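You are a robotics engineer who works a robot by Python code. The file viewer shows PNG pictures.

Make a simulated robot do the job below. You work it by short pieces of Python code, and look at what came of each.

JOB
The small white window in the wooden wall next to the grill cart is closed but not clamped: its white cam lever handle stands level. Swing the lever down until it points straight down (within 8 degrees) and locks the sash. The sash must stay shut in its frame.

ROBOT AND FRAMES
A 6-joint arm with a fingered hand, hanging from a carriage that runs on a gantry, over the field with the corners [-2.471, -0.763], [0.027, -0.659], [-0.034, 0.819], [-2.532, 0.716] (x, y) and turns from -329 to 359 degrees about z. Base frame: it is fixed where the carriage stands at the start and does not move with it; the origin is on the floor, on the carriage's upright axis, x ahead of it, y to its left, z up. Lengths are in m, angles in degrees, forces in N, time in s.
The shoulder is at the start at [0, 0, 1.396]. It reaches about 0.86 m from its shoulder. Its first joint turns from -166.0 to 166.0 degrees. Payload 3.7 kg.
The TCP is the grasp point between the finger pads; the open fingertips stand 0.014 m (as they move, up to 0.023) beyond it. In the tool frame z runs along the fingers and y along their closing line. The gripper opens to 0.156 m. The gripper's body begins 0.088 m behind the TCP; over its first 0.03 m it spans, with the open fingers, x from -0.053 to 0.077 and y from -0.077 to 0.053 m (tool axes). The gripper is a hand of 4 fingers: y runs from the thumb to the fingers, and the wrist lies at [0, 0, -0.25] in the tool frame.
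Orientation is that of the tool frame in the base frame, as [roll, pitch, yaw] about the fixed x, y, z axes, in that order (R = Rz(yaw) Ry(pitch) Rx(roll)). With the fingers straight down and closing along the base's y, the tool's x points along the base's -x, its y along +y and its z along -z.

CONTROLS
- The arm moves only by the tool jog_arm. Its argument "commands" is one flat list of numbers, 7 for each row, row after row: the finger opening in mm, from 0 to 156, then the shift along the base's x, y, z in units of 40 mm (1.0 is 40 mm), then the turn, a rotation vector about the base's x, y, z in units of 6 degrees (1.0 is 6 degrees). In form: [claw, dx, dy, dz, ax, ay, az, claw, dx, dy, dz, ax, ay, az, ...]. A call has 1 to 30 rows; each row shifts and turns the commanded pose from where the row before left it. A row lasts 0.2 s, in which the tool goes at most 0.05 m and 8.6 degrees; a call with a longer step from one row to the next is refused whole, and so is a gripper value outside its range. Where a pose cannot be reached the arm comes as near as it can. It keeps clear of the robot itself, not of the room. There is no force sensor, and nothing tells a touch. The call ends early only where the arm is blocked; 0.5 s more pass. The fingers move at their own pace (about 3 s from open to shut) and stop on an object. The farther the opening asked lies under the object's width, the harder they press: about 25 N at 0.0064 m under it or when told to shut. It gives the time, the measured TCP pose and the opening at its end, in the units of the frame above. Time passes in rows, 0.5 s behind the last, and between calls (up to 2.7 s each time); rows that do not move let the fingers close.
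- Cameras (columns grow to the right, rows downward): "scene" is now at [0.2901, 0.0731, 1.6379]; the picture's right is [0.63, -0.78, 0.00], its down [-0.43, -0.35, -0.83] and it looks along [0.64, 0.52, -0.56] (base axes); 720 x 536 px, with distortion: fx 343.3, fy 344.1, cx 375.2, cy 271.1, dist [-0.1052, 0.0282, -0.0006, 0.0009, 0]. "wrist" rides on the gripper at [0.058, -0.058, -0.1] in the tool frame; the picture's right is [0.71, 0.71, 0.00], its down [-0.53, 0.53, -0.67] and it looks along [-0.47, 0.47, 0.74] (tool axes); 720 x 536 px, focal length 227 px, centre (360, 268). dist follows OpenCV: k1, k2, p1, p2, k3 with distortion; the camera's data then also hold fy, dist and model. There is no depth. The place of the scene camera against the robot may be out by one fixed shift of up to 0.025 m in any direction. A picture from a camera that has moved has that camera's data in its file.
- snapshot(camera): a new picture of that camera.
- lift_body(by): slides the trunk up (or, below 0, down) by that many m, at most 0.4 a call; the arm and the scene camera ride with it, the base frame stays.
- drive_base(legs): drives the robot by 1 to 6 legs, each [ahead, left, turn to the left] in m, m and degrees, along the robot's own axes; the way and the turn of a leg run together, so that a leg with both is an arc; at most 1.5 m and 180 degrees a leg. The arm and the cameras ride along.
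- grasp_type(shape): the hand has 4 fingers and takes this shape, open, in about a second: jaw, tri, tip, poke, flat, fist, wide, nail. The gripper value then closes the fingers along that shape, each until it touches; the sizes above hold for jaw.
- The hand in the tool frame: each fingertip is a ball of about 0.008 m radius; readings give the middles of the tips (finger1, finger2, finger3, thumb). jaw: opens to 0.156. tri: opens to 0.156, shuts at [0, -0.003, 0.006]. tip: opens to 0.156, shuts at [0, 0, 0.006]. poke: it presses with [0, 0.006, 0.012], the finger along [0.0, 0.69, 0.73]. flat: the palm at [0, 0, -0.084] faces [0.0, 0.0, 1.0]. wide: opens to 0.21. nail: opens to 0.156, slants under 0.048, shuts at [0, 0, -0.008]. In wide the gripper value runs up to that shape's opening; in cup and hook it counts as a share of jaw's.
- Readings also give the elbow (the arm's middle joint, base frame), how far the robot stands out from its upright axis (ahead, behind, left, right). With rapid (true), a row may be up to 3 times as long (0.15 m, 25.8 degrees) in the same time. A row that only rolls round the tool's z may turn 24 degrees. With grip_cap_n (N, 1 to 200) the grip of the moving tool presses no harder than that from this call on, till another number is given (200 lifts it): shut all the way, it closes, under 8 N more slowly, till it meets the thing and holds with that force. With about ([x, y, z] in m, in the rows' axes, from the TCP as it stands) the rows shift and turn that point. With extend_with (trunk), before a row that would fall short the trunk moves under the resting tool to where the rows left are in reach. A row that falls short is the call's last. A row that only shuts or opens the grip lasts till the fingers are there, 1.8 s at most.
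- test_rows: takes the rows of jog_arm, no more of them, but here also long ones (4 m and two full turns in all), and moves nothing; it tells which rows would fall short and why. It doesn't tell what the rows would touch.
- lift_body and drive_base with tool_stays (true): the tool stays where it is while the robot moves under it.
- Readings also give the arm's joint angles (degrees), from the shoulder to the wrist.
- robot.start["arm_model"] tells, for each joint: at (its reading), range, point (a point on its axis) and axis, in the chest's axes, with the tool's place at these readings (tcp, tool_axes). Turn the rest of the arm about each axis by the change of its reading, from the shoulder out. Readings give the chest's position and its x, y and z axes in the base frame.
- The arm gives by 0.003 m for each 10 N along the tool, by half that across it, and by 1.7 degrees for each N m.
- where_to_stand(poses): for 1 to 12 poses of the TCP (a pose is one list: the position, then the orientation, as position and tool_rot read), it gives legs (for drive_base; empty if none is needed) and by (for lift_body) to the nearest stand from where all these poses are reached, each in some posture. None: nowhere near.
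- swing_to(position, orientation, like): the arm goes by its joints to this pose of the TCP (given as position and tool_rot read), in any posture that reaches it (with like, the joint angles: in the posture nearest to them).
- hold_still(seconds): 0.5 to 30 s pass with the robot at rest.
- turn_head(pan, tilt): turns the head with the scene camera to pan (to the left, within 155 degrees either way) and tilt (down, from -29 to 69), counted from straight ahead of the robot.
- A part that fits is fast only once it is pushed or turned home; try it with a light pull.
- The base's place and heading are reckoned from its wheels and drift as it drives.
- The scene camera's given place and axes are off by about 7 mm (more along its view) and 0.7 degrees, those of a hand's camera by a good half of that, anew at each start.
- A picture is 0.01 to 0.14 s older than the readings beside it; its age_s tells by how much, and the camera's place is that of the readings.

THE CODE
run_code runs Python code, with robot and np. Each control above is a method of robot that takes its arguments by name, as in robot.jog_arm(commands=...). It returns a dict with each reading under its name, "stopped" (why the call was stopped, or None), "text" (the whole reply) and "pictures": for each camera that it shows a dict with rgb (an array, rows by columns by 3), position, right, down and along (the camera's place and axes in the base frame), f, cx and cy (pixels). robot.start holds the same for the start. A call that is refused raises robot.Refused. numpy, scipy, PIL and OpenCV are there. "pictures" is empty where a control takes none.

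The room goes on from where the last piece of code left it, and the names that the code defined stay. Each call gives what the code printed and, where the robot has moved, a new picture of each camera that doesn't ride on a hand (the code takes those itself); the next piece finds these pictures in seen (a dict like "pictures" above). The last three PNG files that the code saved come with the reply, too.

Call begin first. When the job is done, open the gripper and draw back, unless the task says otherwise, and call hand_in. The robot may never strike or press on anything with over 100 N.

Request:
begin()

```text
The code runs in /workdir/runs/start0.
time_s: 0.0
position: [0.4562, 0.2227, 0.9873]
tool_rot: [-180.0, 0.0, -180.0]
width: 0.1557
shape: jaw
fingertips: [[0.0858, 0.0005, 0.0062], [-0.0004, 0.0864, 0.0062], [-0.086, 0.0, 0.0061], [0.0007, -0.0862, 0.0062]]
joint angles: [-26.1, 41.1, 0.0, 72.7, 0.0, -113.8, -63.9]
elbow: [0.2234, 0.1062, 1.1618]
trunk travel left (down, up): [-0.543, 0.136]
robot x, y, heading: [0.0011, 0.0042, -0.1]
stands out: [0.55, 0.094, 0.318, 0.094]
chest position: [0.0006, 0.0002, 1.3956]
chest axes: [[1.0, 0.0, 0.0], [0.0, 1.0, 0.0], [0.0, 0.0, 1.0]]
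head pan, tilt: [39.0, 34.0]
at 0 s; pictures: scene
```

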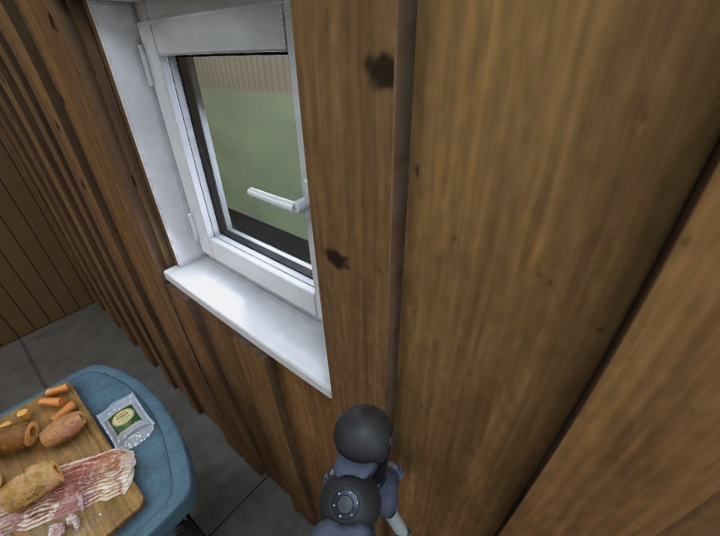

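```python
import json
s=robot.start
for k,v in s.items():
    if k!='pictures': print(k, v)
for k,p in s['pictures'].items():
    print(k,{a:b for a,b in p.items() if a!='rgb'})
from PIL import Image
r=robot.snapshot(camera='wrist')
p=r['pictures']['wrist']
print({a:b for a,b in p.items() if a!='rgb'})
Image.fromarray(p['rgb']).save('w0.png')
im=Image.fromarray(s['pictures']['scene']['rgb']).crop((130,0,400,330)).resize((1080,1320),Image.LANCZOS); im.save('s0.png')
```

```text
stopped None
text time_s: 0.0
position: [0.4562, 0.2227, 0.9873]
tool_rot: [-180.0, 0.0, -180.0]
width: 0.1557
shape: jaw
fingertips: [[0.0858, 0.0005, 0.0062], [-0.0004, 0.0864, 0.0062], [-0.086, 0.0, 0.0061], [0.0007, -0.0862, 0.0062]]
joint angles: [-26.1, 41.1, 0.0, 72.7, 0.0, -113.8, -63.9]
elbow: [0.2234, 0.1062, 1.1618]
trunk travel left (down, up): [-0.543, 0.136]
robot x, y, heading: [0.0011, 0.0042, -0.1]
stands out: [0.55, 0.094, 0.318, 0.094]
chest position: [0.0006, 0.0002, 1.3956]
chest axes: [[1.0, 0.0, 0.0], [0.0, 1.0, 0.0], [0.0, 0.0, 1.0]]
head pan, tilt: [39.0, 34.0]
time_s 0.0
position [0.4562, 0.2227, 0.9873]
tool_rot [-180.0, 0.0, -180.0]
width 0.1557
shape jaw
fingertips [[0.0858, 0.0005, 0.0062], [-0.0004, 0.0864, 0.0062], [-0.086, 0.0, 0.0061], [0.0007, -0.0862, 0.0062]]
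joint angles [-26.1, 41.1, 0.0, 72.7, 0.0, -113.8, -63.9]
elbow [0.2234, 0.1062, 1.1618]
trunk travel left (down, up) [-0.543, 0.136]
robot x, y, heading [0.0011, 0.0042, -0.1]
stands out [0.55, 0.094, 0.318, 0.094]
chest position [0.0006, 0.0002, 1.3956]
chest axes [[1.0, 0.0, 0.0], [0.0, 1.0, 0.0], [0.0, 0.0, 1.0]]
head pan, tilt [39.0, 34.0]
arm_model {'at': [-26.12, 41.09, 0.0, 72.74, -0.01, -113.83, -63.88], 'range': [[-164.0, 164.0], [-66.0, 124.0], [0.0, 0.0], [2.0, 147.0], [-84.0, 84.0], [-115.0, 115.0], [-172.0, 172.0]], 'point': [[0.0, 0.0, 0.0984], [0.0, 0.0, 0.0], [0.0601, 0.0295, -0.0767], [0.224, 0.1099, -0.2327], [0.3948, 0.1936, -0.1871], [0.4549, 0.2231, -0.1575], [0.4549, 0.2231, -0.2275]], 'axis': [[0.0, 0.0, -1.0], [0.4403, -0.8979, 0.0], [0.0, 0.0, 0.0], [0.4403, -0.8979, 0.0], [0.3628, 0.1779, -0.9147], [0.4404, -0.8978, 0.0001], [0.0, -0.0001, -1.0]], 'slides': [False, False, False, False, False, False, False], 'tcp': [0.4549, 0.223, -0.4079], 'tool_axes': [[-1.0, -0.0001, 0.0], [-0.0001, 1.0, -0.0001], [0.0, -0.0001, -1.0]]}
scene {'position': array([0.2901, 0.0731, 1.6379]), 'right': array([ 0.6299, -0.7767,  0.    ]), 'down': array([-0.4344, -0.3523, -0.829 ]), 'along': array([ 0.6439,  0.5221, -0.5593]), 'f': 343.3, 'cx': 375.2, 'cy': 271.1, 'fy': 344.1, 'dist': array([-0.1052,  0.0282, -0.0006,  0.0009,  0.    ]), 'model': 'radial', 'age_s': 0.021}
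wrist {'position': array([0.3977, 0.1632, 1.0882]), 'right': array([-7.073e-01,  7.069e-01,  2.000e-04]), 'down': array([0.526 , 0.526 , 0.6683]), 'along': array([ 0.4724,  0.4728, -0.7439]), 'f': 226.9, 'cx': 360.0, 'cy': 268.0, 'age_s': 0.035}
{'position': array([0.3977, 0.1632, 1.0882]), 'right': array([-7.073e-01,  7.069e-01,  2.000e-04]), 'down': array([0.526 , 0.526 , 0.6683]), 'along': array([ 0.4724,  0.4728, -0.7439]), 'f': 226.9, 'cx': 360.0, 'cy': 268.0, 'age_s': 0.035}
at 0 s; pictures: w0.png, s0.png
```

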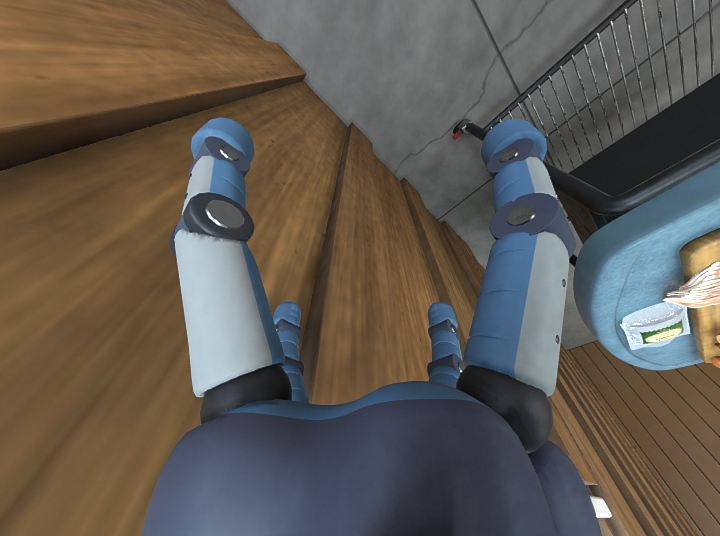

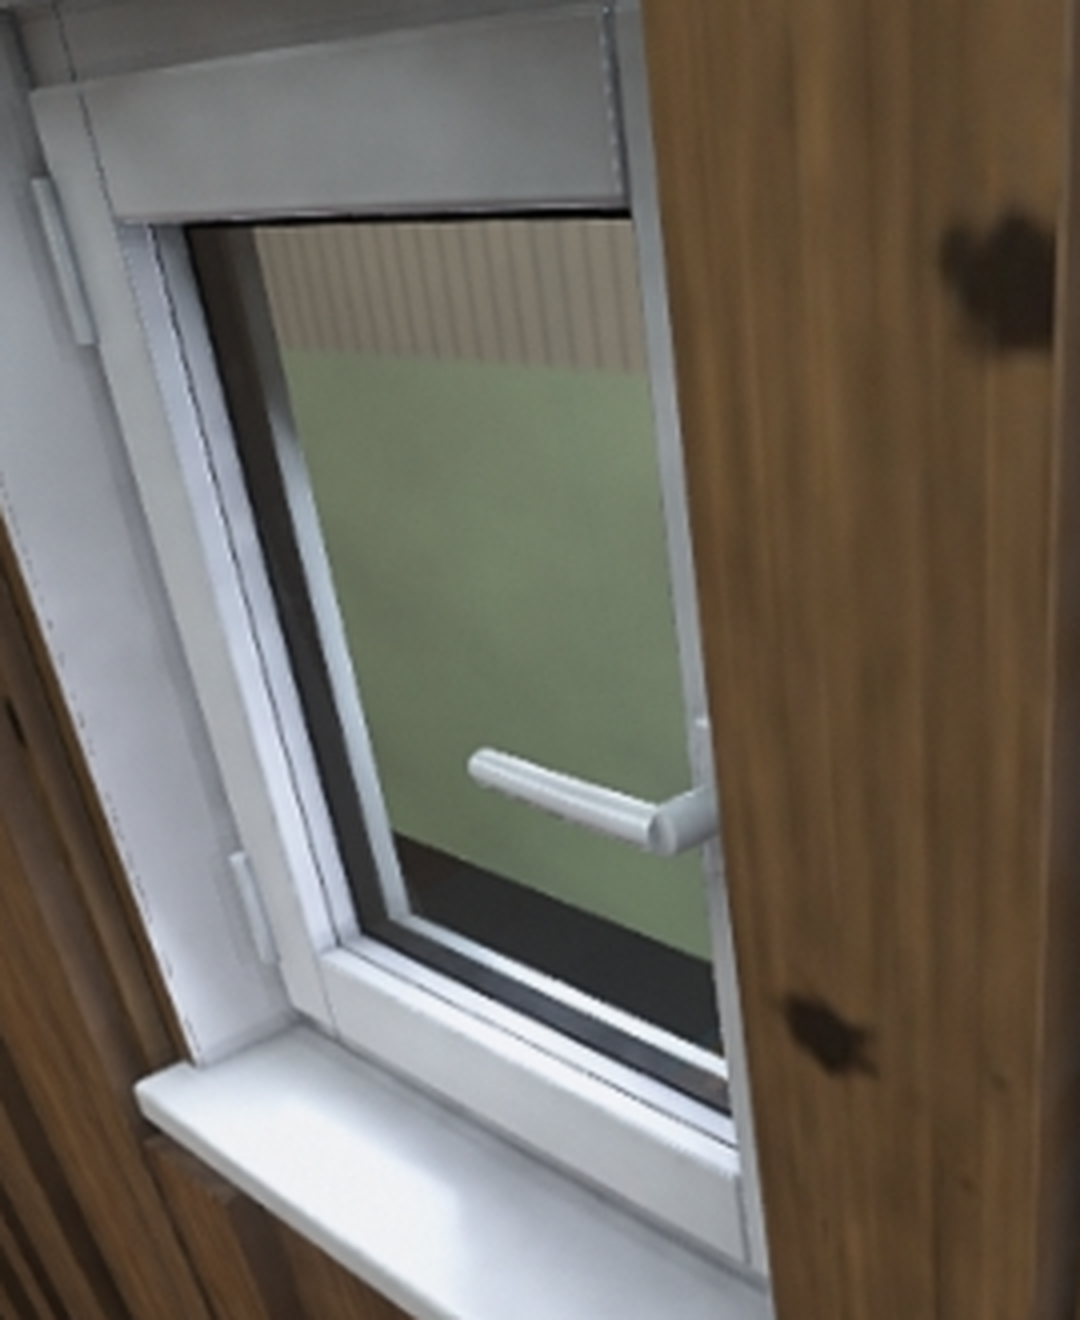

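```python
import cv2
from scipy.spatial.transform import Rotation as Rot
pics={}
pics['s0']=s['pictures']['scene']
def ray(p,u,v):
    if 'dist' in p:
        K=np.array([[p['f'],0,p['cx']],[0,p.get('fy',p['f']),p['cy']],[0,0,1]])
        xy=cv2.undistortPointsIter(np.array([[[u,v]]],float),K,np.array(p['dist'],float),None,None,(3,100,1e-10))[0,0]
    else:
        xy=[(u-p['cx'])/p['f'],(v-p['cy'])/p['f']]
    d=np.array(p['right'])*xy[0]+np.array(p['down'])*xy[1]+np.array(p['along'])
    return np.array(p['position']),d/np.linalg.norm(d)
def proj(p,X):
    X=np.atleast_2d(X)-np.array(p['position'])
    x=X@p['right']/(X@p['along']); y=X@p['down']/(X@p['along'])
    if 'dist' in p:
        k1,k2,p1,p2,k3=p['dist']; r2=x*x+y*y
        f=1+k1*r2+k2*r2*r2+k3*r2**3
        x,y=x*f+2*p1*x*y+p2*(r2+2*x*x), y*f+p1*(r2+2*y*y)+2*p2*x*y
    return np.c_[p['cx']+p['f']*x,p['cy']+p.get('fy',p['f'])*y]
def tri(obs):
    A=np.zeros((3,3));b=np.zeros(3)
    for p,u,v in obs:
        o,d=ray(p,u,v);M=np.eye(3)-np.outer(d,d);A+=M;b+=M@o
    X=np.linalg.solve(A,b)
    return X,[np.round(proj(p,X)[0]-[u,v],1) for p,u,v in obs]
def snap(name,cam='scene'):
    r=robot.snapshot(camera=cam);p=r['pictures'][cam];pics[name]=p
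    Image.fromarray(p['rgb']).save(name+'.png');return p
def crop(p,box,sc,name):
    im=Image.fromarray(p['rgb']).crop(box);im=im.resize((im.width*sc,im.height*sc),Image.BICUBIC);im.save(name+'.png')
r=robot.turn_head(pan=85,tilt=40); print(r['text']); p=snap('s1'); print(p['position'])
r=robot.turn_head(pan=140,tilt=35); p=snap('s2'); print(p['position'])
r=robot.turn_head(pan=65,tilt=20); p=snap('s3'); print(p['position'])
```

```text
time_s: 1.5
position: [0.4562, 0.2227, 0.9873]
tool_rot: [-180.0, 0.0, -180.0]
width: 0.1557
shape: jaw
fingertips: [[0.0858, 0.0005, 0.0062], [-0.0004, 0.0864, 0.0062], [-0.086, 0.0, 0.0061], [0.0007, -0.0862, 0.0062]]
joint angles: [-26.1, 41.1, 0.0, 72.7, 0.0, -113.8, -63.9]
elbow: [0.2234, 0.1062, 1.1618]
trunk travel left (down, up): [-0.543, 0.136]
robot x, y, heading: [0.0011, 0.0042, -0.1]
stands out: [0.55, 0.094, 0.318, 0.094]
chest position: [0.0006, 0.0002, 1.3956]
chest axes: [[1.0, 0.0, 0.0], [0.0, 1.0, 0.0], [0.0, 0.0, 1.0]]
head pan, tilt: [84.9, 39.9]
[0.2098 0.1101 1.6262]
[0.1116 0.074  1.6361]
[0.2522 0.1128 1.6673]
at 5 s; pictures: scene, s1.png, s2.png, s3.png
```

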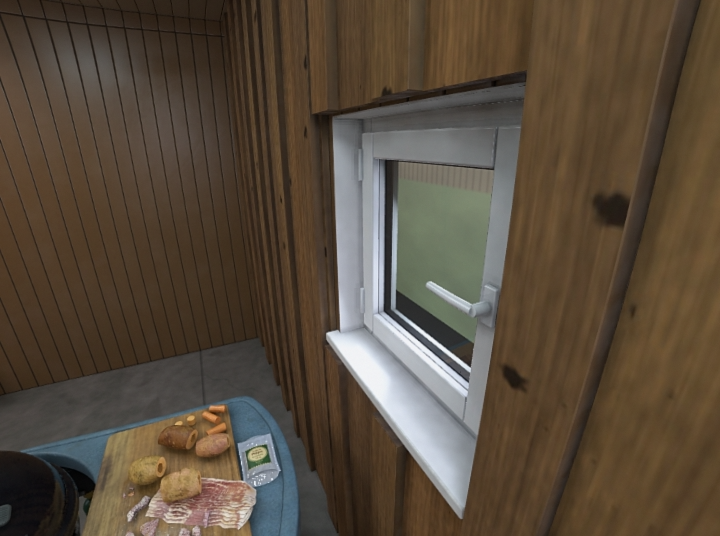

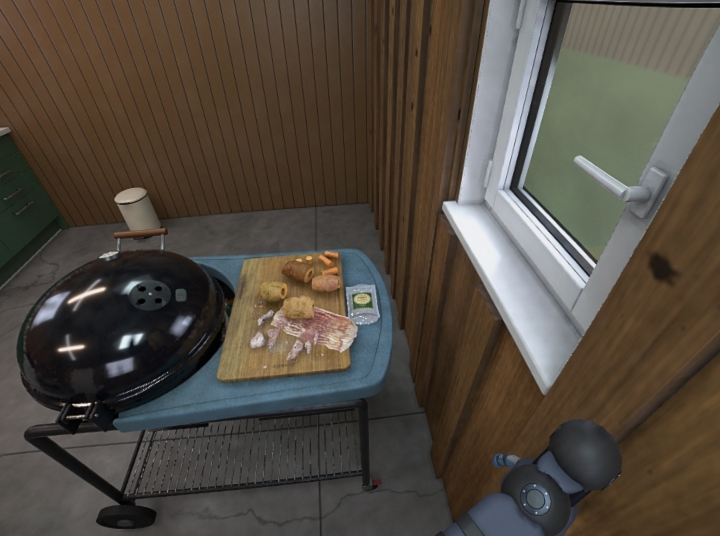

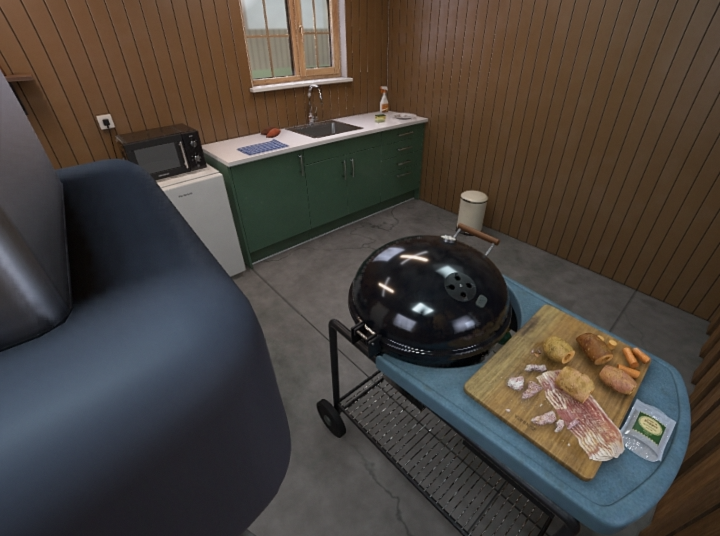

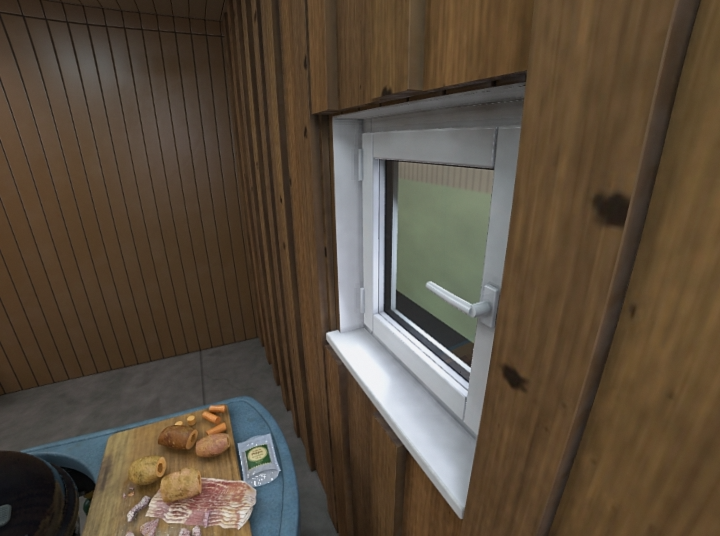

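```python
P=pics
print('tip',tri([(P['s0'],251,191),(P['s1'],578,160),(P['s3'],430,285)]))
print('hub',tri([(P['s0'],296,208),(P['s1'],627,195),(P['s3'],474,311)]))
print('sill far',tri([(P['s0'],164,271),(P['s1'],443,203),(P['s3'],327,334)]))
print('sill near',tri([(P['s0'],331,397),(P['s1'],545,394),(P['s3'],461,518)]))
print('knot',tri([(P['s0'],337,259),(P['s1'],661,267),(P['s3'],514,378)]))
print('packet',tri([(P['s0'],123,417),(P['s1'],362,299),(P['s3'],257,456),(P['s2'],650,426)]))
print('vent',tri([(P['s1'],150,294),(P['s2'],460,286)]))
```

```text
tip (array([0.62905475, 0.66060379, 1.39807236]), [array([0.3, 0.5]), array([0.8, 0. ]), array([-0.7, -0.4])])
hub (array([0.63003299, 0.52417346, 1.39917197]), [array([0.4, 0.1]), array([0.9, 0.1]), array([-1.1, -0.1])])
sill far (array([0.54374913, 1.15524984, 1.04114936]), [array([0., 1.]), array([0.6, 0. ]), array([-0.4, -0.8])])
sill near (array([0.5699277 , 0.41896282, 1.02834647]), [array([-0.2,  0.4]), array([0.3, 0.7]), array([-0.2, -1. ])])
knot (array([0.56844179, 0.36751938, 1.38743543]), [array([-0.5, -0.2]), array([1.5, 2.3]), array([-1.3, -1.4])])
packet (array([0.23945   , 0.98078458, 0.76331573]), [array([-0.3,  0.8]), array([-0.1,  1.2]), array([-0.1, -1.9]), array([0.6, 0.4])])
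vent (array([-0.41324271,  0.89213684,  0.92722832]), [array([0.1, 0.4]), array([ 0.1, -0.3])])
at 5 s; pictures: none, as the robot has not moved
```

```python
am=s['arm_model']
def fk(q):
    T=np.eye(4);pts=[]
    for i in range(7):
        a=np.array(am['axis'][i],float);p=np.array(am['point'][i],float)
        pts.append(T[:3,:3]@p+T[:3,3])
        if np.linalg.norm(a)<.5: continue
        R=Rot.from_rotvec(a/np.linalg.norm(a)*np.radians(q[i]-am['at'][i])).as_matrix()
        M=np.eye(4);M[:3,:3]=R;M[:3,3]=p-R@p;T=T@M
    return T[:3,:3]@am['tcp']+T[:3,3],T[:3,:3]@np.array(am['tool_axes']).T,np.array(pts)
from scipy.optimize import least_squares
idx=[0,1,3,4,5,6]
lo=np.array([am['range'][i][0] for i in idx]);hi=np.array([am['range'][i][1] for i in idx])
def ik(pos,R,n=30,q0=None):
    out=[];rng=np.random.default_rng(0)
    for k in range(n):
        x0=rng.uniform(lo,hi) if q0 is None else np.clip(np.array(q0)[idx],lo+1e-3,hi-1e-3)
        def f(x):
            q=np.zeros(7);q[idx]=x;p,Rr,_=fk(q)
            return np.r_[(p-pos)*5,Rot.from_matrix(Rr@R.T).as_rotvec()]
        r=least_squares(f,x0,bounds=(lo,hi))
        if r.cost<1e-7:
            q=np.zeros(7);q[idx]=r.x
            if not any(np.abs(q-o).max()<1 for o in out): out.append(q)
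        if q0 is not None: break
    return out
def Rtool(zdir,roll):
    # roll 0: tool y up, tool x = y cross z
    z=np.array(zdir,float);z/=np.linalg.norm(z)
    y=np.array([0,0,1.])-z*z[2];y/=np.linalg.norm(y);x=np.cross(y,z)
    return Rot.from_rotvec(z*np.radians(roll)).as_matrix()@np.c_[x,y,z]
def rpy(R): return Rot.from_matrix(R).as_euler('xyz',degrees=True)
np.set_printoptions(precision=4,suppress=True,linewidth=150)
for dx in (0.55,0.65,0.75):
  for dz in (0.0,-0.15):
    for roll in (0,180):
        R=Rtool([1,0,0],roll)
        sol=ik(np.array([dx,0,dz]),R,n=10)
        print(dx,dz,roll,[np.round(q) for q in sol],[np.round(fk(q)[2][3],2) for q in sol])
```

```text
0.55 0.0 0 [array([ -0.,  35.,   0., 136.,   0., -81.,  -0.])] [array([ 0.22,  0.  , -0.26])]
0.55 0.0 180 [] []
0.55 -0.15 0 [array([  0.,  11.,   0., 128.,  -0., -49.,   0.])] [array([ 0.1 ,  0.  , -0.33])]
0.55 -0.15 180 [] []
0.65 0.0 0 [array([  0.,  43.,   0., 112.,  -0., -65.,   0.])] [array([ 0.26,  0.  , -0.23])]
0.65 0.0 180 [] []
0.65 -0.15 0 [array([  0.,  25.,   0., 105.,  -0., -40.,   0.])] [array([ 0.17,  0.  , -0.29])]
0.65 -0.15 180 [] []
0.75 0.0 0 [array([  0.,  54.,   0.,  84.,  -0., -48.,   0.])] [array([ 0.29,  0.  , -0.17])]
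0.75 0.0 180 [] []
0.75 -0.15 0 [array([  0.,  40.,   0.,  76.,  -0., -26.,   0.])] [array([ 0.25,  0.  , -0.24])]
0.75 -0.15 180 [] []
at 5 s; pictures: none, as the robot has not moved
```

```python
def show(r):
    print({k:r[k] for k in ('stopped','time_s','position','tool_rot','width','joint angles','elbow','robot x, y, heading','chest position') if k in r})
r=robot.drive_base(legs=[[-0.3,0,0]]);show(r)
R0=Rtool([1,0,0],0)
print(rpy(R0))
r=robot.swing_to(position=[0.27,0.0,1.33],orientation=list(rpy(R0)));show(r)
r=robot.turn_head(pan=35,tilt=20)
```

```text
{'stopped': None, 'time_s': 7.2, 'position': [0.1588, 0.2237, 0.9886], 'tool_rot': [-180.0, 0.0, -180.0], 'width': 0.1557, 'joint angles': [-26.1, 41.1, 0.0, 72.8, 0.0, -113.8, -63.9], 'elbow': [-0.0741, 0.1118, 1.1647], 'robot x, y, heading': [-0.2964, 0.0028, 0.1], 'chest position': [-0.2971, 0.0004, 1.3968]}
[90.  0. 90.]
Traceback (most recent call last):
  File "code5", line 7, in <module>
    r=robot.swing_to(position=[0.27,0.0,1.33],orientation=list(rpy(R0)));show(r)
Refused: it found no way there; nothing moved
at 7 s; pictures: scene
```

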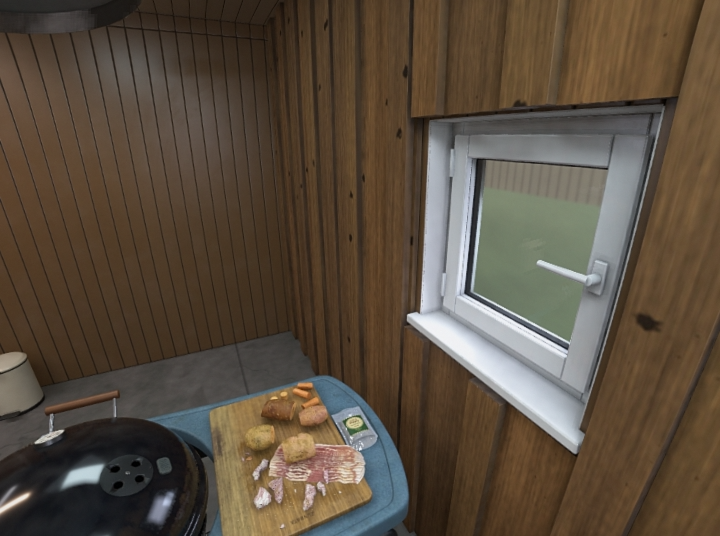

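```python
pics['s4']=seen['scene']
def state():
    global cur
    cur=robot.hold_still(seconds=0.5);return cur
def Rof(r): return Rot.from_euler('xyz',r['tool_rot'],degrees=True).as_matrix()
def rows_from(poses,p0,R0_,claw):
    rows=[];p=np.array(p0,float);R=R0_
    for pp,RR in poses:
        rv=np.degrees(Rot.from_matrix(RR@R.T).as_rotvec())
        rows+= [float(claw)]+list(map(float,(np.array(pp)-p)/0.04))+list(map(float,rv/6))
        p=np.array(pp,float);R=RR
    return rows
def line(p0,Ra,p1,Rb,step=0.02,astep=4):
    p0=np.array(p0,float);p1=np.array(p1,float)
    rv=Rot.from_matrix(Rb@Ra.T).as_rotvec()
    n=max(1,int(np.ceil(max(np.linalg.norm(p1-p0)/step,np.degrees(np.linalg.norm(rv))/astep))))
    return [(p0+(p1-p0)*t,Rot.from_rotvec(rv*t).as_matrix()@Ra) for t in np.arange(1,n+1)/n]
state()
ch=np.array(cur['chest position']);q0=np.array(cur['joint angles'])
q1=ik(np.array([0.58,0,-0.08]),R0,n=5)[0];print(q1)
poses=[]
for t in np.arange(1,27)/26:
    p,R,_=fk(q0+(q1-q0)*t);poses.append((p+ch,R))
print(np.array([p for p,_ in poses])[::3])
rows=rows_from(poses,cur['position'],Rof(cur),155)
print(robot.test_rows(commands=rows)['text'])
```

```text
[  0.0104  24.0806   0.     127.026   -0.0212 -61.1041   0.0153]
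[[0.1709 0.2197 0.9928]
 [0.2093 0.206  1.0103]
 [0.2441 0.1876 1.0354]
 [0.2735 0.1647 1.0676]
 [0.2958 0.1379 1.1061]
 [0.3097 0.1078 1.1498]
 [0.314  0.0757 1.1976]
 [0.3078 0.0429 1.248 ]
 [0.2907 0.0107 1.2996]]
every row is in reach
fingertips at the last pose, as now bent (base frame): [[0.288, 0.086, 1.316], [0.288, 0.0, 1.402], [0.288, -0.086, 1.316], [0.288, 0.0, 1.23]]
at 8 s; pictures: scene
```

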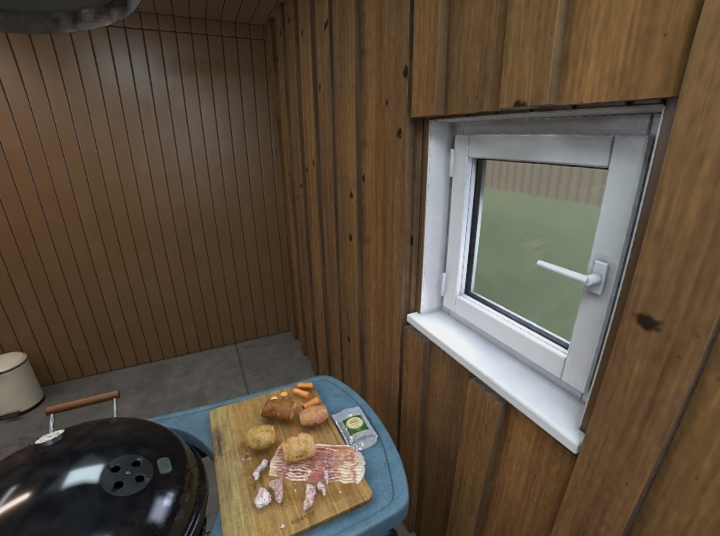

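```python
r=robot.jog_arm(commands=rows);show(r)
r=robot.lift_body(by=0.1);show(r)
r=robot.turn_head(pan=35,tilt=25)
p=snap('s5')
r=robot.turn_head(pan=100,tilt=50)
p=snap('s6')
```

```text
{'stopped': None, 'time_s': 14.0, 'position': [0.2838, -0.0011, 1.3148], 'tool_rot': [90.1, 0.0, 90.2], 'width': 0.1557, 'joint angles': [0.9, 24.1, 0.0, 126.8, -2.3, -61.0, 2.0], 'elbow': [-0.1302, -0.0014, 1.1005], 'robot x, y, heading': [-0.2988, 0.0008, 0.3], 'chest position': [-0.2976, 0.0005, 1.3968]}
{'stopped': None, 'time_s': 15.8, 'position': [0.2819, -0.001, 1.4145], 'tool_rot': [90.1, 0.0, 90.2], 'width': 0.1557, 'joint angles': [0.8, 24.1, 0.0, 126.9, -2.2, -61.0, 2.0], 'elbow': [-0.1266, -0.0025, 1.201], 'robot x, y, heading': [-0.2988, 0.0008, 0.3], 'chest position': [-0.2972, -0.0001, 1.4954]}
at 19 s; pictures: scene, s5.png, s6.png
```

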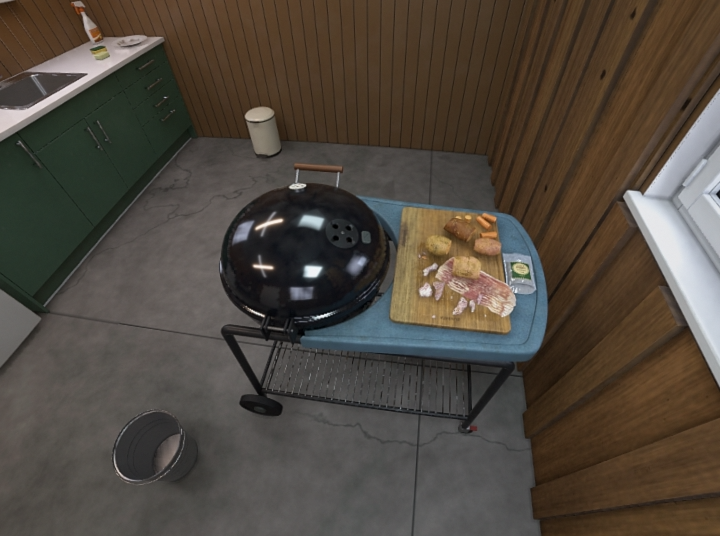

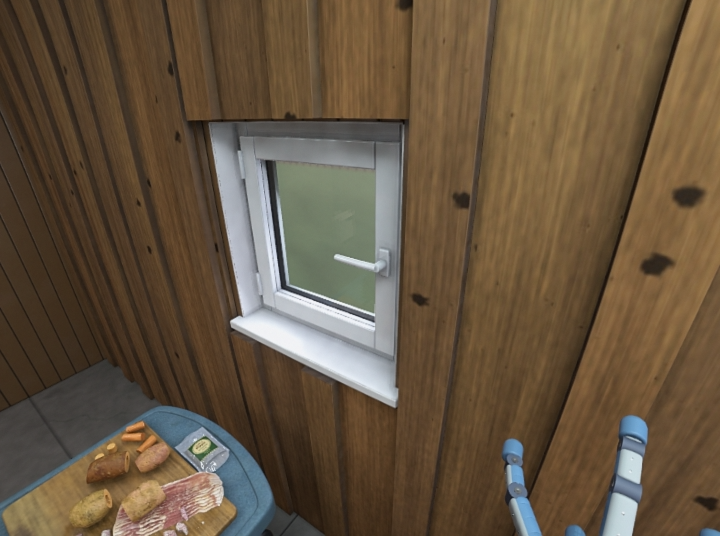

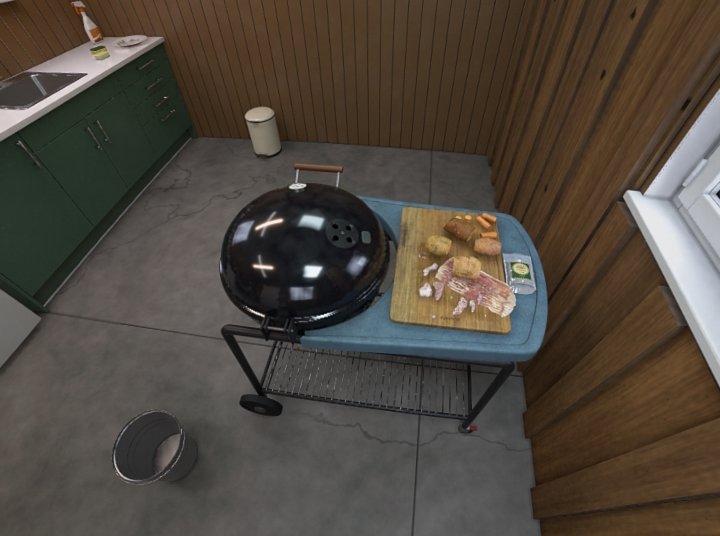

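```python
r=robot.turn_head(pan=5,tilt=25)
r=robot.drive_base(legs=[[0.06,0.58,0]]);show(r)
snap('s7');snap('w1','wrist')
```

```text
{'stopped': "stopped in leg 1: the robot was blocked (the scanner: something stands in the base's way); the commanded pose is now the measured one", 'time_s': 27.6, 'position': [0.3209, 0.3448, 1.4156], 'tool_rot': [90.2, 0.0, 90.0], 'width': 0.1557, 'joint angles': [1.0, 24.2, 0.0, 126.9, -2.5, -61.1, 2.2], 'elbow': [-0.0867, 0.3463, 1.2014], 'robot x, y, heading': [-0.2649, 0.3484, -0.4], 'chest position': [-0.2591, 0.3491, 1.4953]}
at 28 s; pictures: scene, s7.png, w1.png
```

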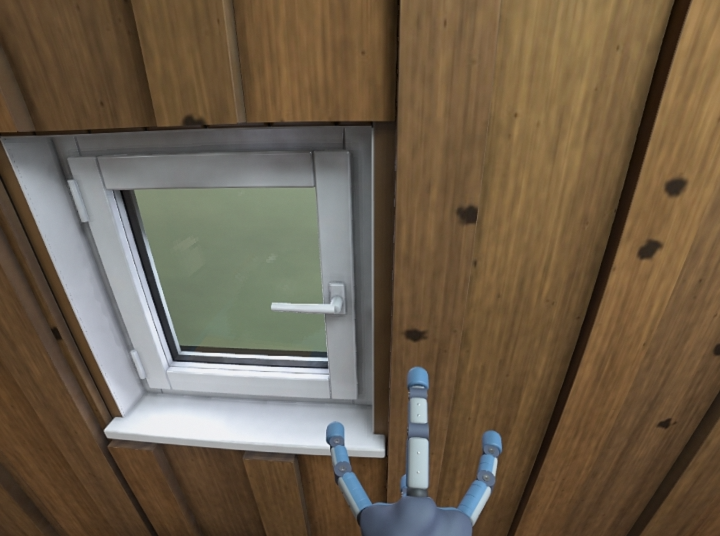

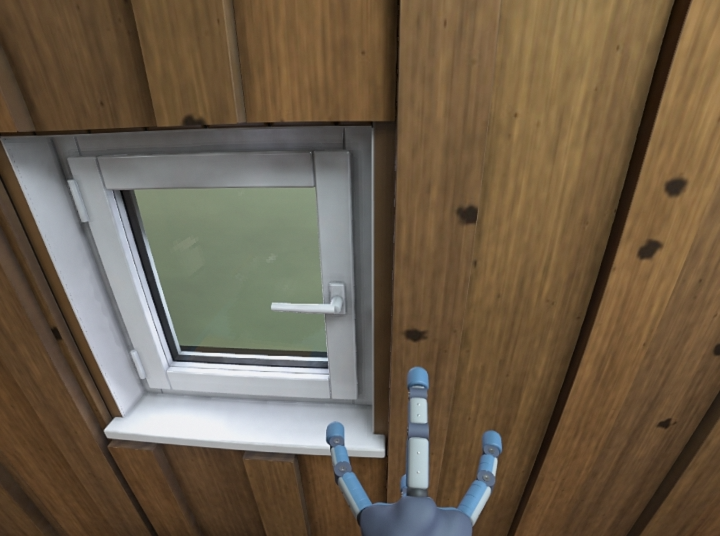

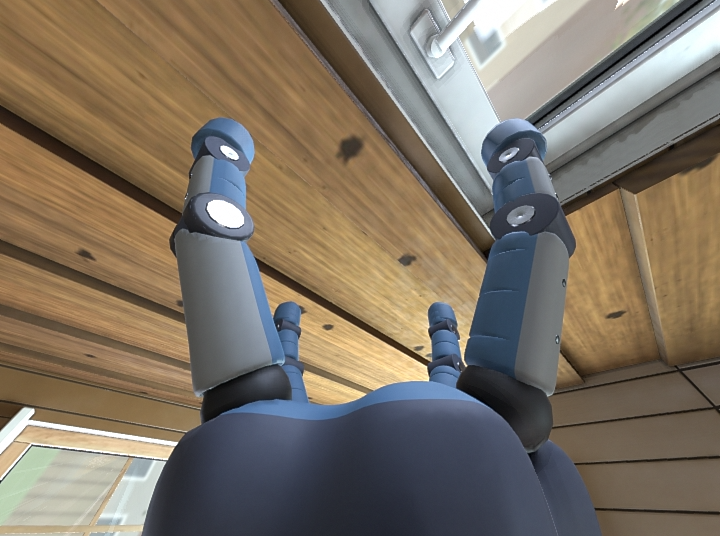

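```python
print(r['text'])
crop(P['s7'],(255,255,405,365),7,'c1')
crop(P['s4'],(520,230,670,340),7,'c2')
crop(P['s1'],(550,130,700,240),7,'c3')
```

```text
time_s: 27.6
position: [0.3209, 0.3448, 1.4156]
tool_rot: [90.2, 0.0, 90.0]
width: 0.1557
shape: jaw
fingertips: [[0.0858, 0.0005, 0.0062], [-0.0004, 0.0864, 0.0062], [-0.086, 0.0, 0.0061], [0.0007, -0.0862, 0.0062]]
joint angles: [1.0, 24.2, 0.0, 126.9, -2.5, -61.1, 2.2]
elbow: [-0.0867, 0.3463, 1.2014]
trunk travel left (down, up): [-0.642, 0.037]
robot x, y, heading: [-0.2649, 0.3484, -0.4]
stands out: [0.596, 0.094, 0.094, 0.096]
chest position: [-0.2591, 0.3491, 1.4953]
chest axes: [[1.0, -0.0044, 0.0], [0.0044, 1.0, 0.0], [0.0, 0.0, 1.0]]
head pan, tilt: [5.1, 25.1]
stopped in leg 1: the robot was blocked (the scanner: something stands in the base's way); the commanded pose is now the measured one
at 28 s; pictures: c1.png, c2.png, c3.png
```

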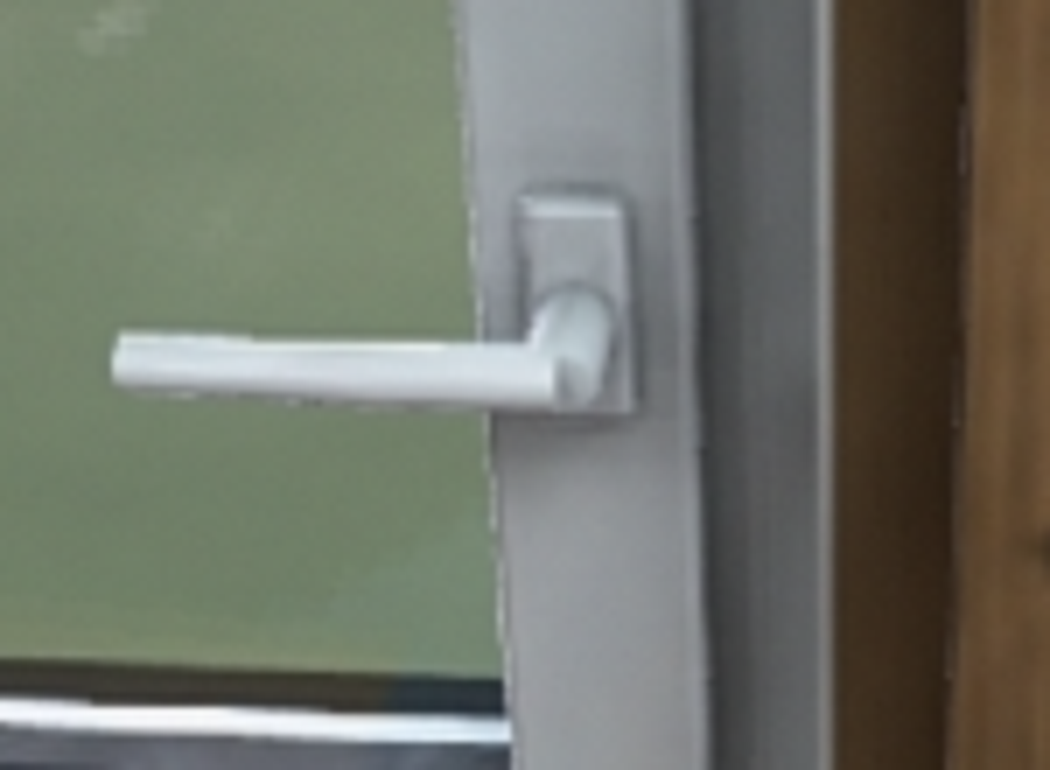

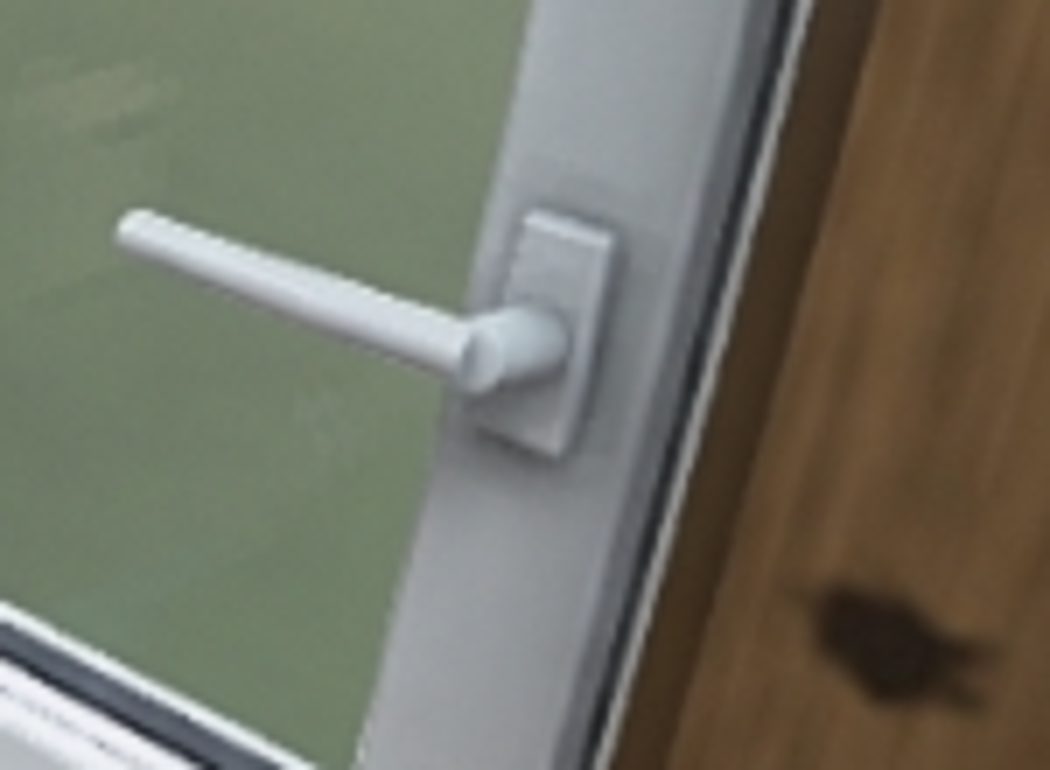

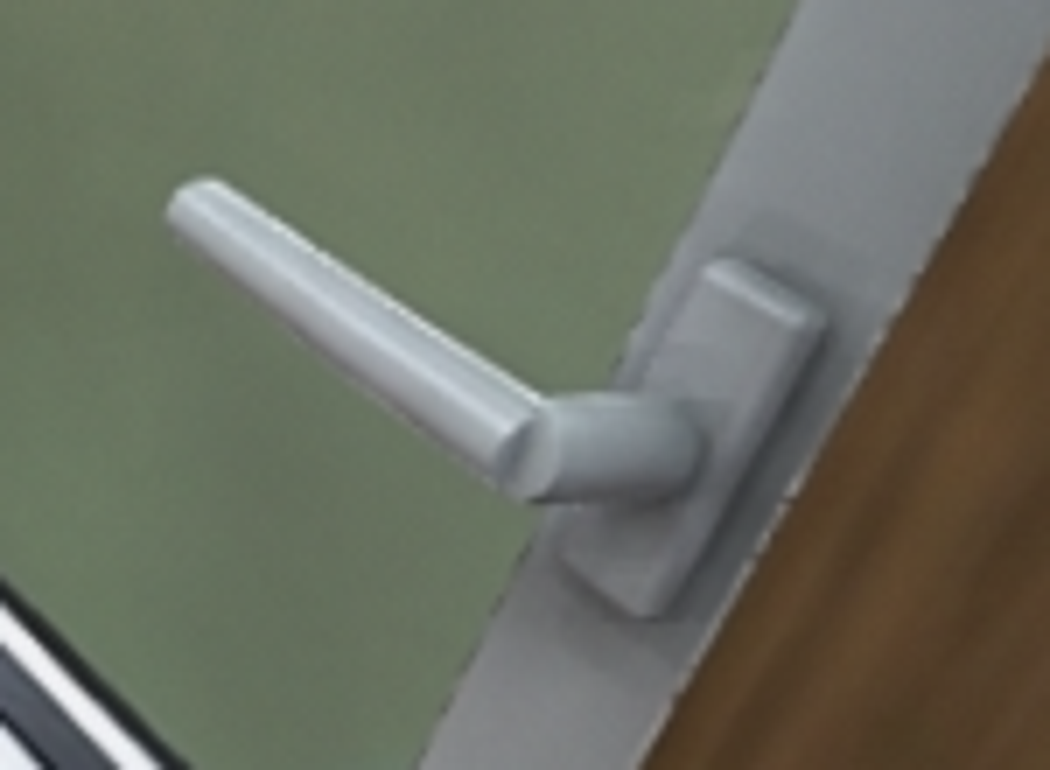

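```python
def c(name,box,sc,u,v): return (P[name],box[0]+u/sc-0.5,box[1]+v/sc-0.5)
A=lambda u,v:c('s7',(255,255),7,u,v);B=lambda u,v:c('s4',(520,230),7,u,v);C=lambda u,v:c('s1',(550,130),7,u,v)
print('tip',tri([A(115,360),B(130,224),C(190,197)]))
print('hub',tri([A(562,374),B(476,357),C(522,448)]))
print('plate TR',tri([A(622,216),B(607,246),C(806,333)]))
print('plate TL',tri([A(522,214),B(526,222),C(705,272)]))
print('plate BR',tri([A(633,413),B(556,456),C(648,616)]))
print('knot',tri([(P['s7'],415,335),(P['s4'],648,322),(P['s1'],661,267)]))
print('sill near',tri([(P['s7'],385,456),(P['s4'],577,454),(P['s1'],545,394)]))
print('sill far',tri([(P['s7'],104,432),(P['s4'],407,317),(P['s1'],443,203)]))
print('recess TR',tri([(P['s7'],396,121),(P['s4'],679,96),(P['s5'],409,119)]))
print('sash TR',tri([(P['s7'],350,151),(P['s4'],649,137),(P['s5'],398,143)]))
print('sash TL',tri([(P['s7'],67,157),(P['s4'],455,135),(P['s5'],240,137)]))
print('sash BR',tri([(P['s7'],357,399),(P['s4'],584,392),(P['s5'],393,355)]))
```

```text
tip (array([0.5742, 0.5944, 1.4337]), [array([-1.1,  2.4]), array([1.2, 0.4]), array([ 1.4, -2.5])])
hub (array([0.5768, 0.4766, 1.4322]), [array([-1.1,  3.6]), array([ 1.3, -0.2]), array([ 2.9, -3.1])])
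plate TR (array([0.6135, 0.4665, 1.4607]), [array([-1.3,  2.7]), array([1.9, 0.6]), array([ 2. , -3.7])])
plate TL (array([0.6142, 0.4929, 1.4601]), [array([-0.9,  2.5]), array([1.1, 0.3]), array([ 2.2, -3. ])])
plate BR (array([0.612 , 0.4659, 1.3999]), [array([-1.3,  3. ]), array([ 2. , -0.2]), array([ 1.7, -2.5])])
knot (array([0.5201, 0.3339, 1.4247]), [array([-0.6,  3. ]), array([ 0.8, -0.5]), array([ 3.4, -2.3])])
sill near (array([0.5254, 0.3792, 1.1065]), [array([-0.8,  3.2]), array([ 1.4, -1.7]), array([1.6, 0.2])])
sill far (array([0.4989, 1.0167, 1.1189]), [array([-2.1,  2.6]), array([ 1.3, -0.6]), array([ 0.4, -0. ])])
recess TR (array([0.5302, 0.3733, 1.746 ]), [array([-1.1,  0.9]), array([ 3.2, -2.6]), array([-0.9,  1.3])])
sash TR (array([0.6224, 0.4479, 1.6986]), [array([-1. ,  1.4]), array([ 1.7, -2.7]), array([-0. ,  1.2])])
sash TL (array([0.599 , 0.9501, 1.7019]), [array([-1.4,  0.4]), array([ 1.9, -0. ]), array([-1.2, -0. ])])
sash BR (array([0.6253, 0.4497, 1.1691]), [array([-0.9,  1.1]), array([ 2.1, -0.4]), array([-0.5,  0.2])])
at 28 s; pictures: none, as the robot has not moved
```

```python
claw=155
def go(p1,R1=None,step=0.02,astep=4,cl=None,pad=1,**kw):
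    global cur,claw
    if cl is not None: claw=cl
    p0=np.array(cur['position']);Ra=Rof(cur)
    if R1 is None:R1=Ra
    poses=line(p0,Ra,p1,R1,step,astep);poses+= [poses[-1]]*pad
    rows=rows_from(poses,p0,Ra,claw)
    for i in range(0,len(rows),210):
        cur=robot.jog_arm(commands=rows[i:i+210],**kw)
        if cur['stopped']:break
    show(cur);return cur
cur=r
go([0.29,0.54,1.40],R0)
cur=robot.drive_base(legs=[[0.14,0,0]]);show(cur)
robot.turn_head(pan=22,tilt=35)
snap('s8');snap('w2','wrist')
```

```text
{'stopped': None, 'time_s': 30.2, 'position': [0.2918, 0.5406, 1.4008], 'tool_rot': [90.2, 0.0, 89.9], 'width': 0.1557, 'joint angles': [-43.2, 31.0, 0.0, 118.5, 61.5, -39.1, -49.2], 'elbow': [-0.1079, 0.4886, 1.2219], 'robot x, y, heading': [-0.2649, 0.3484, -0.4], 'chest position': [-0.2591, 0.3491, 1.4953]}
{'stopped': None, 'time_s': 31.7, 'position': [0.4288, 0.5409, 1.4011], 'tool_rot': [90.2, 0.0, 90.1], 'width': 0.1557, 'joint angles': [-43.1, 31.0, 0.0, 118.5, 61.5, -39.2, -49.2], 'elbow': [0.0278, 0.4877, 1.2246], 'robot x, y, heading': [-0.1183, 0.3487, -0.0], 'chest position': [-0.1209, 0.3483, 1.4958]}
at 33 s; pictures: scene, s8.png, w2.png
```

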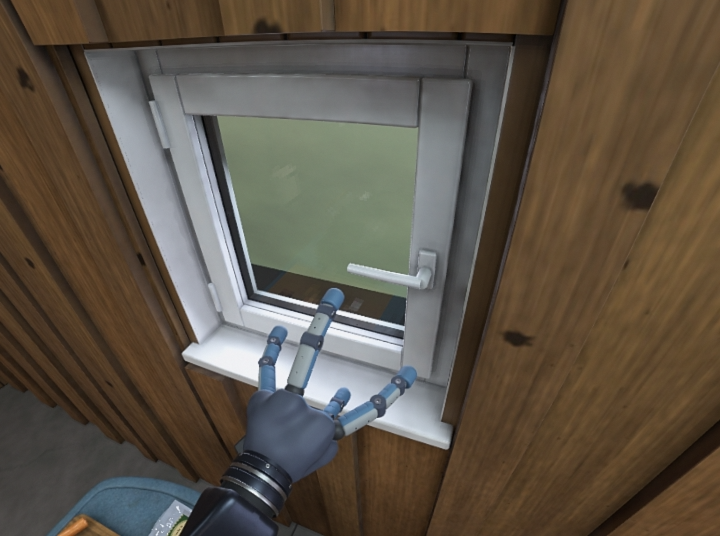

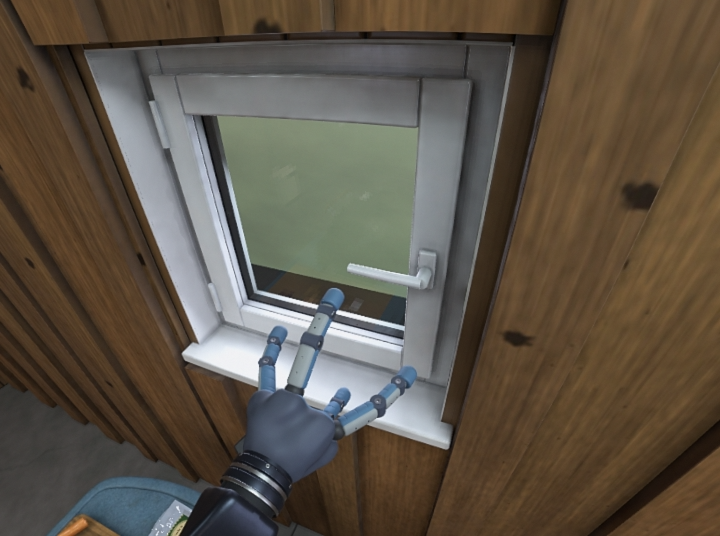

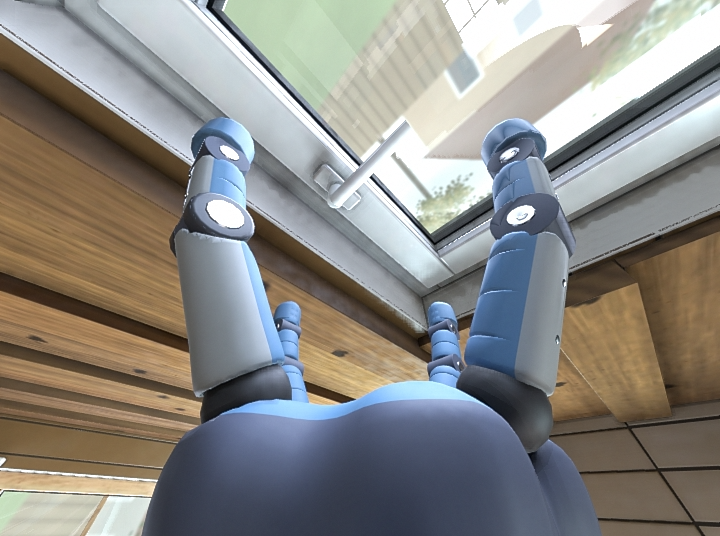

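```python
states={}
def look(n):
    snap('w'+n,'wrist');snap('s'+n,'scene');states[n]=cur
go([0.46,0.53,1.42],Rtool([1,0,0],0));look('a')
go([0.46,0.53,1.42],Rtool([1,0,0],90),astep=7);look('b')
go([0.46,0.53,1.42],Rtool([1,0,0],180),astep=7);look('c')
for n in 'abc': Image.fromarray(P['w'+n]['rgb']).save('w'+n+'.png')
```

```text
{'stopped': None, 'time_s': 34.4, 'position': [0.4591, 0.5293, 1.4188], 'tool_rot': [90.2, 0.0, 90.1], 'width': 0.1557, 'joint angles': [-38.3, 34.8, 0.0, 114.8, 57.2, -42.9, -46.5], 'elbow': [0.054, 0.4859, 1.2385], 'robot x, y, heading': [-0.1208, 0.3508, -0.3], 'chest position': [-0.1194, 0.3488, 1.4951]}
{'stopped': None, 'time_s': 37.4, 'position': [0.4606, 0.5323, 1.4215], 'tool_rot': [-107.0, -89.8, -73.4], 'width': 0.1557, 'joint angles': [-38.6, 35.7, 0.0, 113.9, 57.9, -42.2, 43.2], 'elbow': [0.0555, 0.4879, 1.2399], 'robot x, y, heading': [-0.1208, 0.3508, -0.3], 'chest position': [-0.1194, 0.3488, 1.495]}
{'stopped': None, 'time_s': 40.6, 'position': [0.4614, 0.5283, 1.42], 'tool_rot': [-89.8, -0.1, -90.1], 'width': 0.1557, 'joint angles': [-38.0, 35.0, 0.0, 114.2, 56.7, -42.5, 134.0], 'elbow': [0.0546, 0.4863, 1.2383], 'robot x, y, heading': [-0.1208, 0.3508, -0.3], 'chest position': [-0.1193, 0.3488, 1.4951]}
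at 41 s; pictures: scene, wa.png, wb.png, wc.png
```

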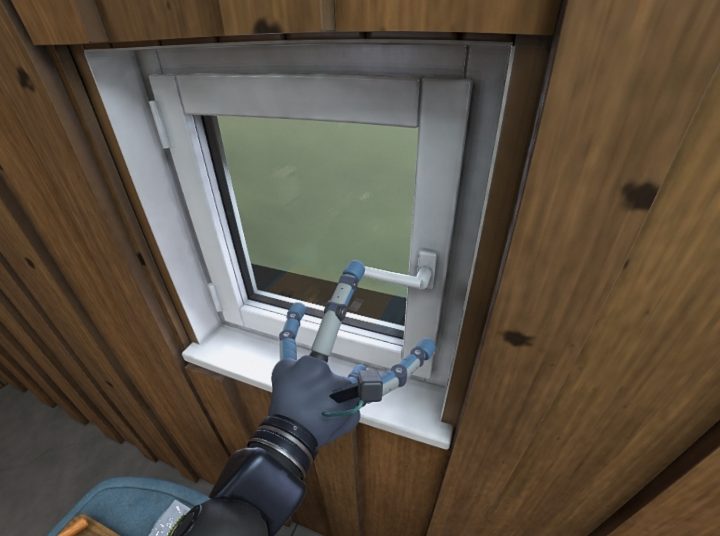

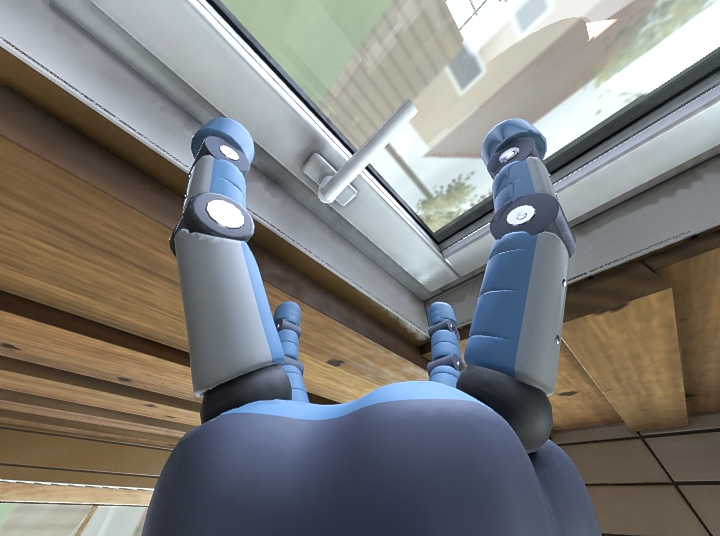

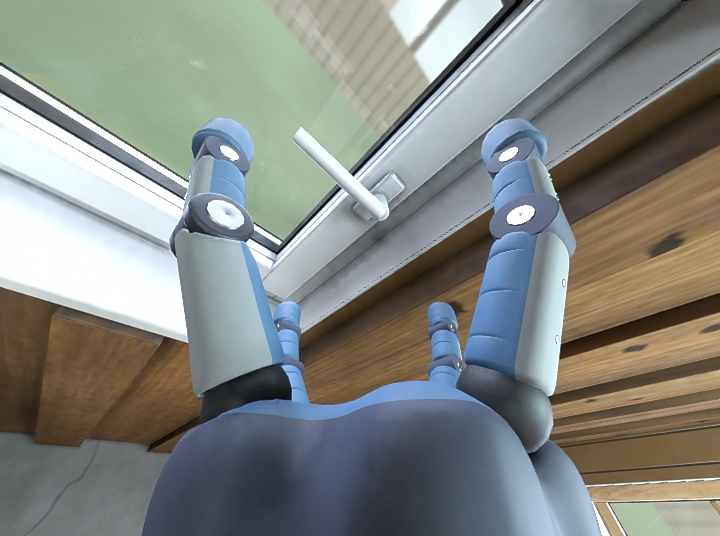

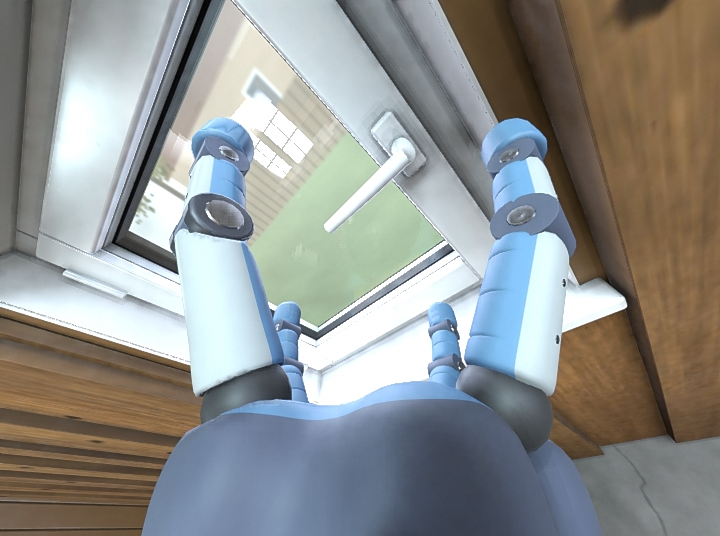

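```python
crop(P['wa'],(290,85,430,225),7,'c1')
crop(P['wb'],(280,105,420,245),7,'c2')
crop(P['wc'],(305,100,445,240),7,'c3')
```

```text
at 41 s; pictures: c1.png, c2.png, c3.png
```

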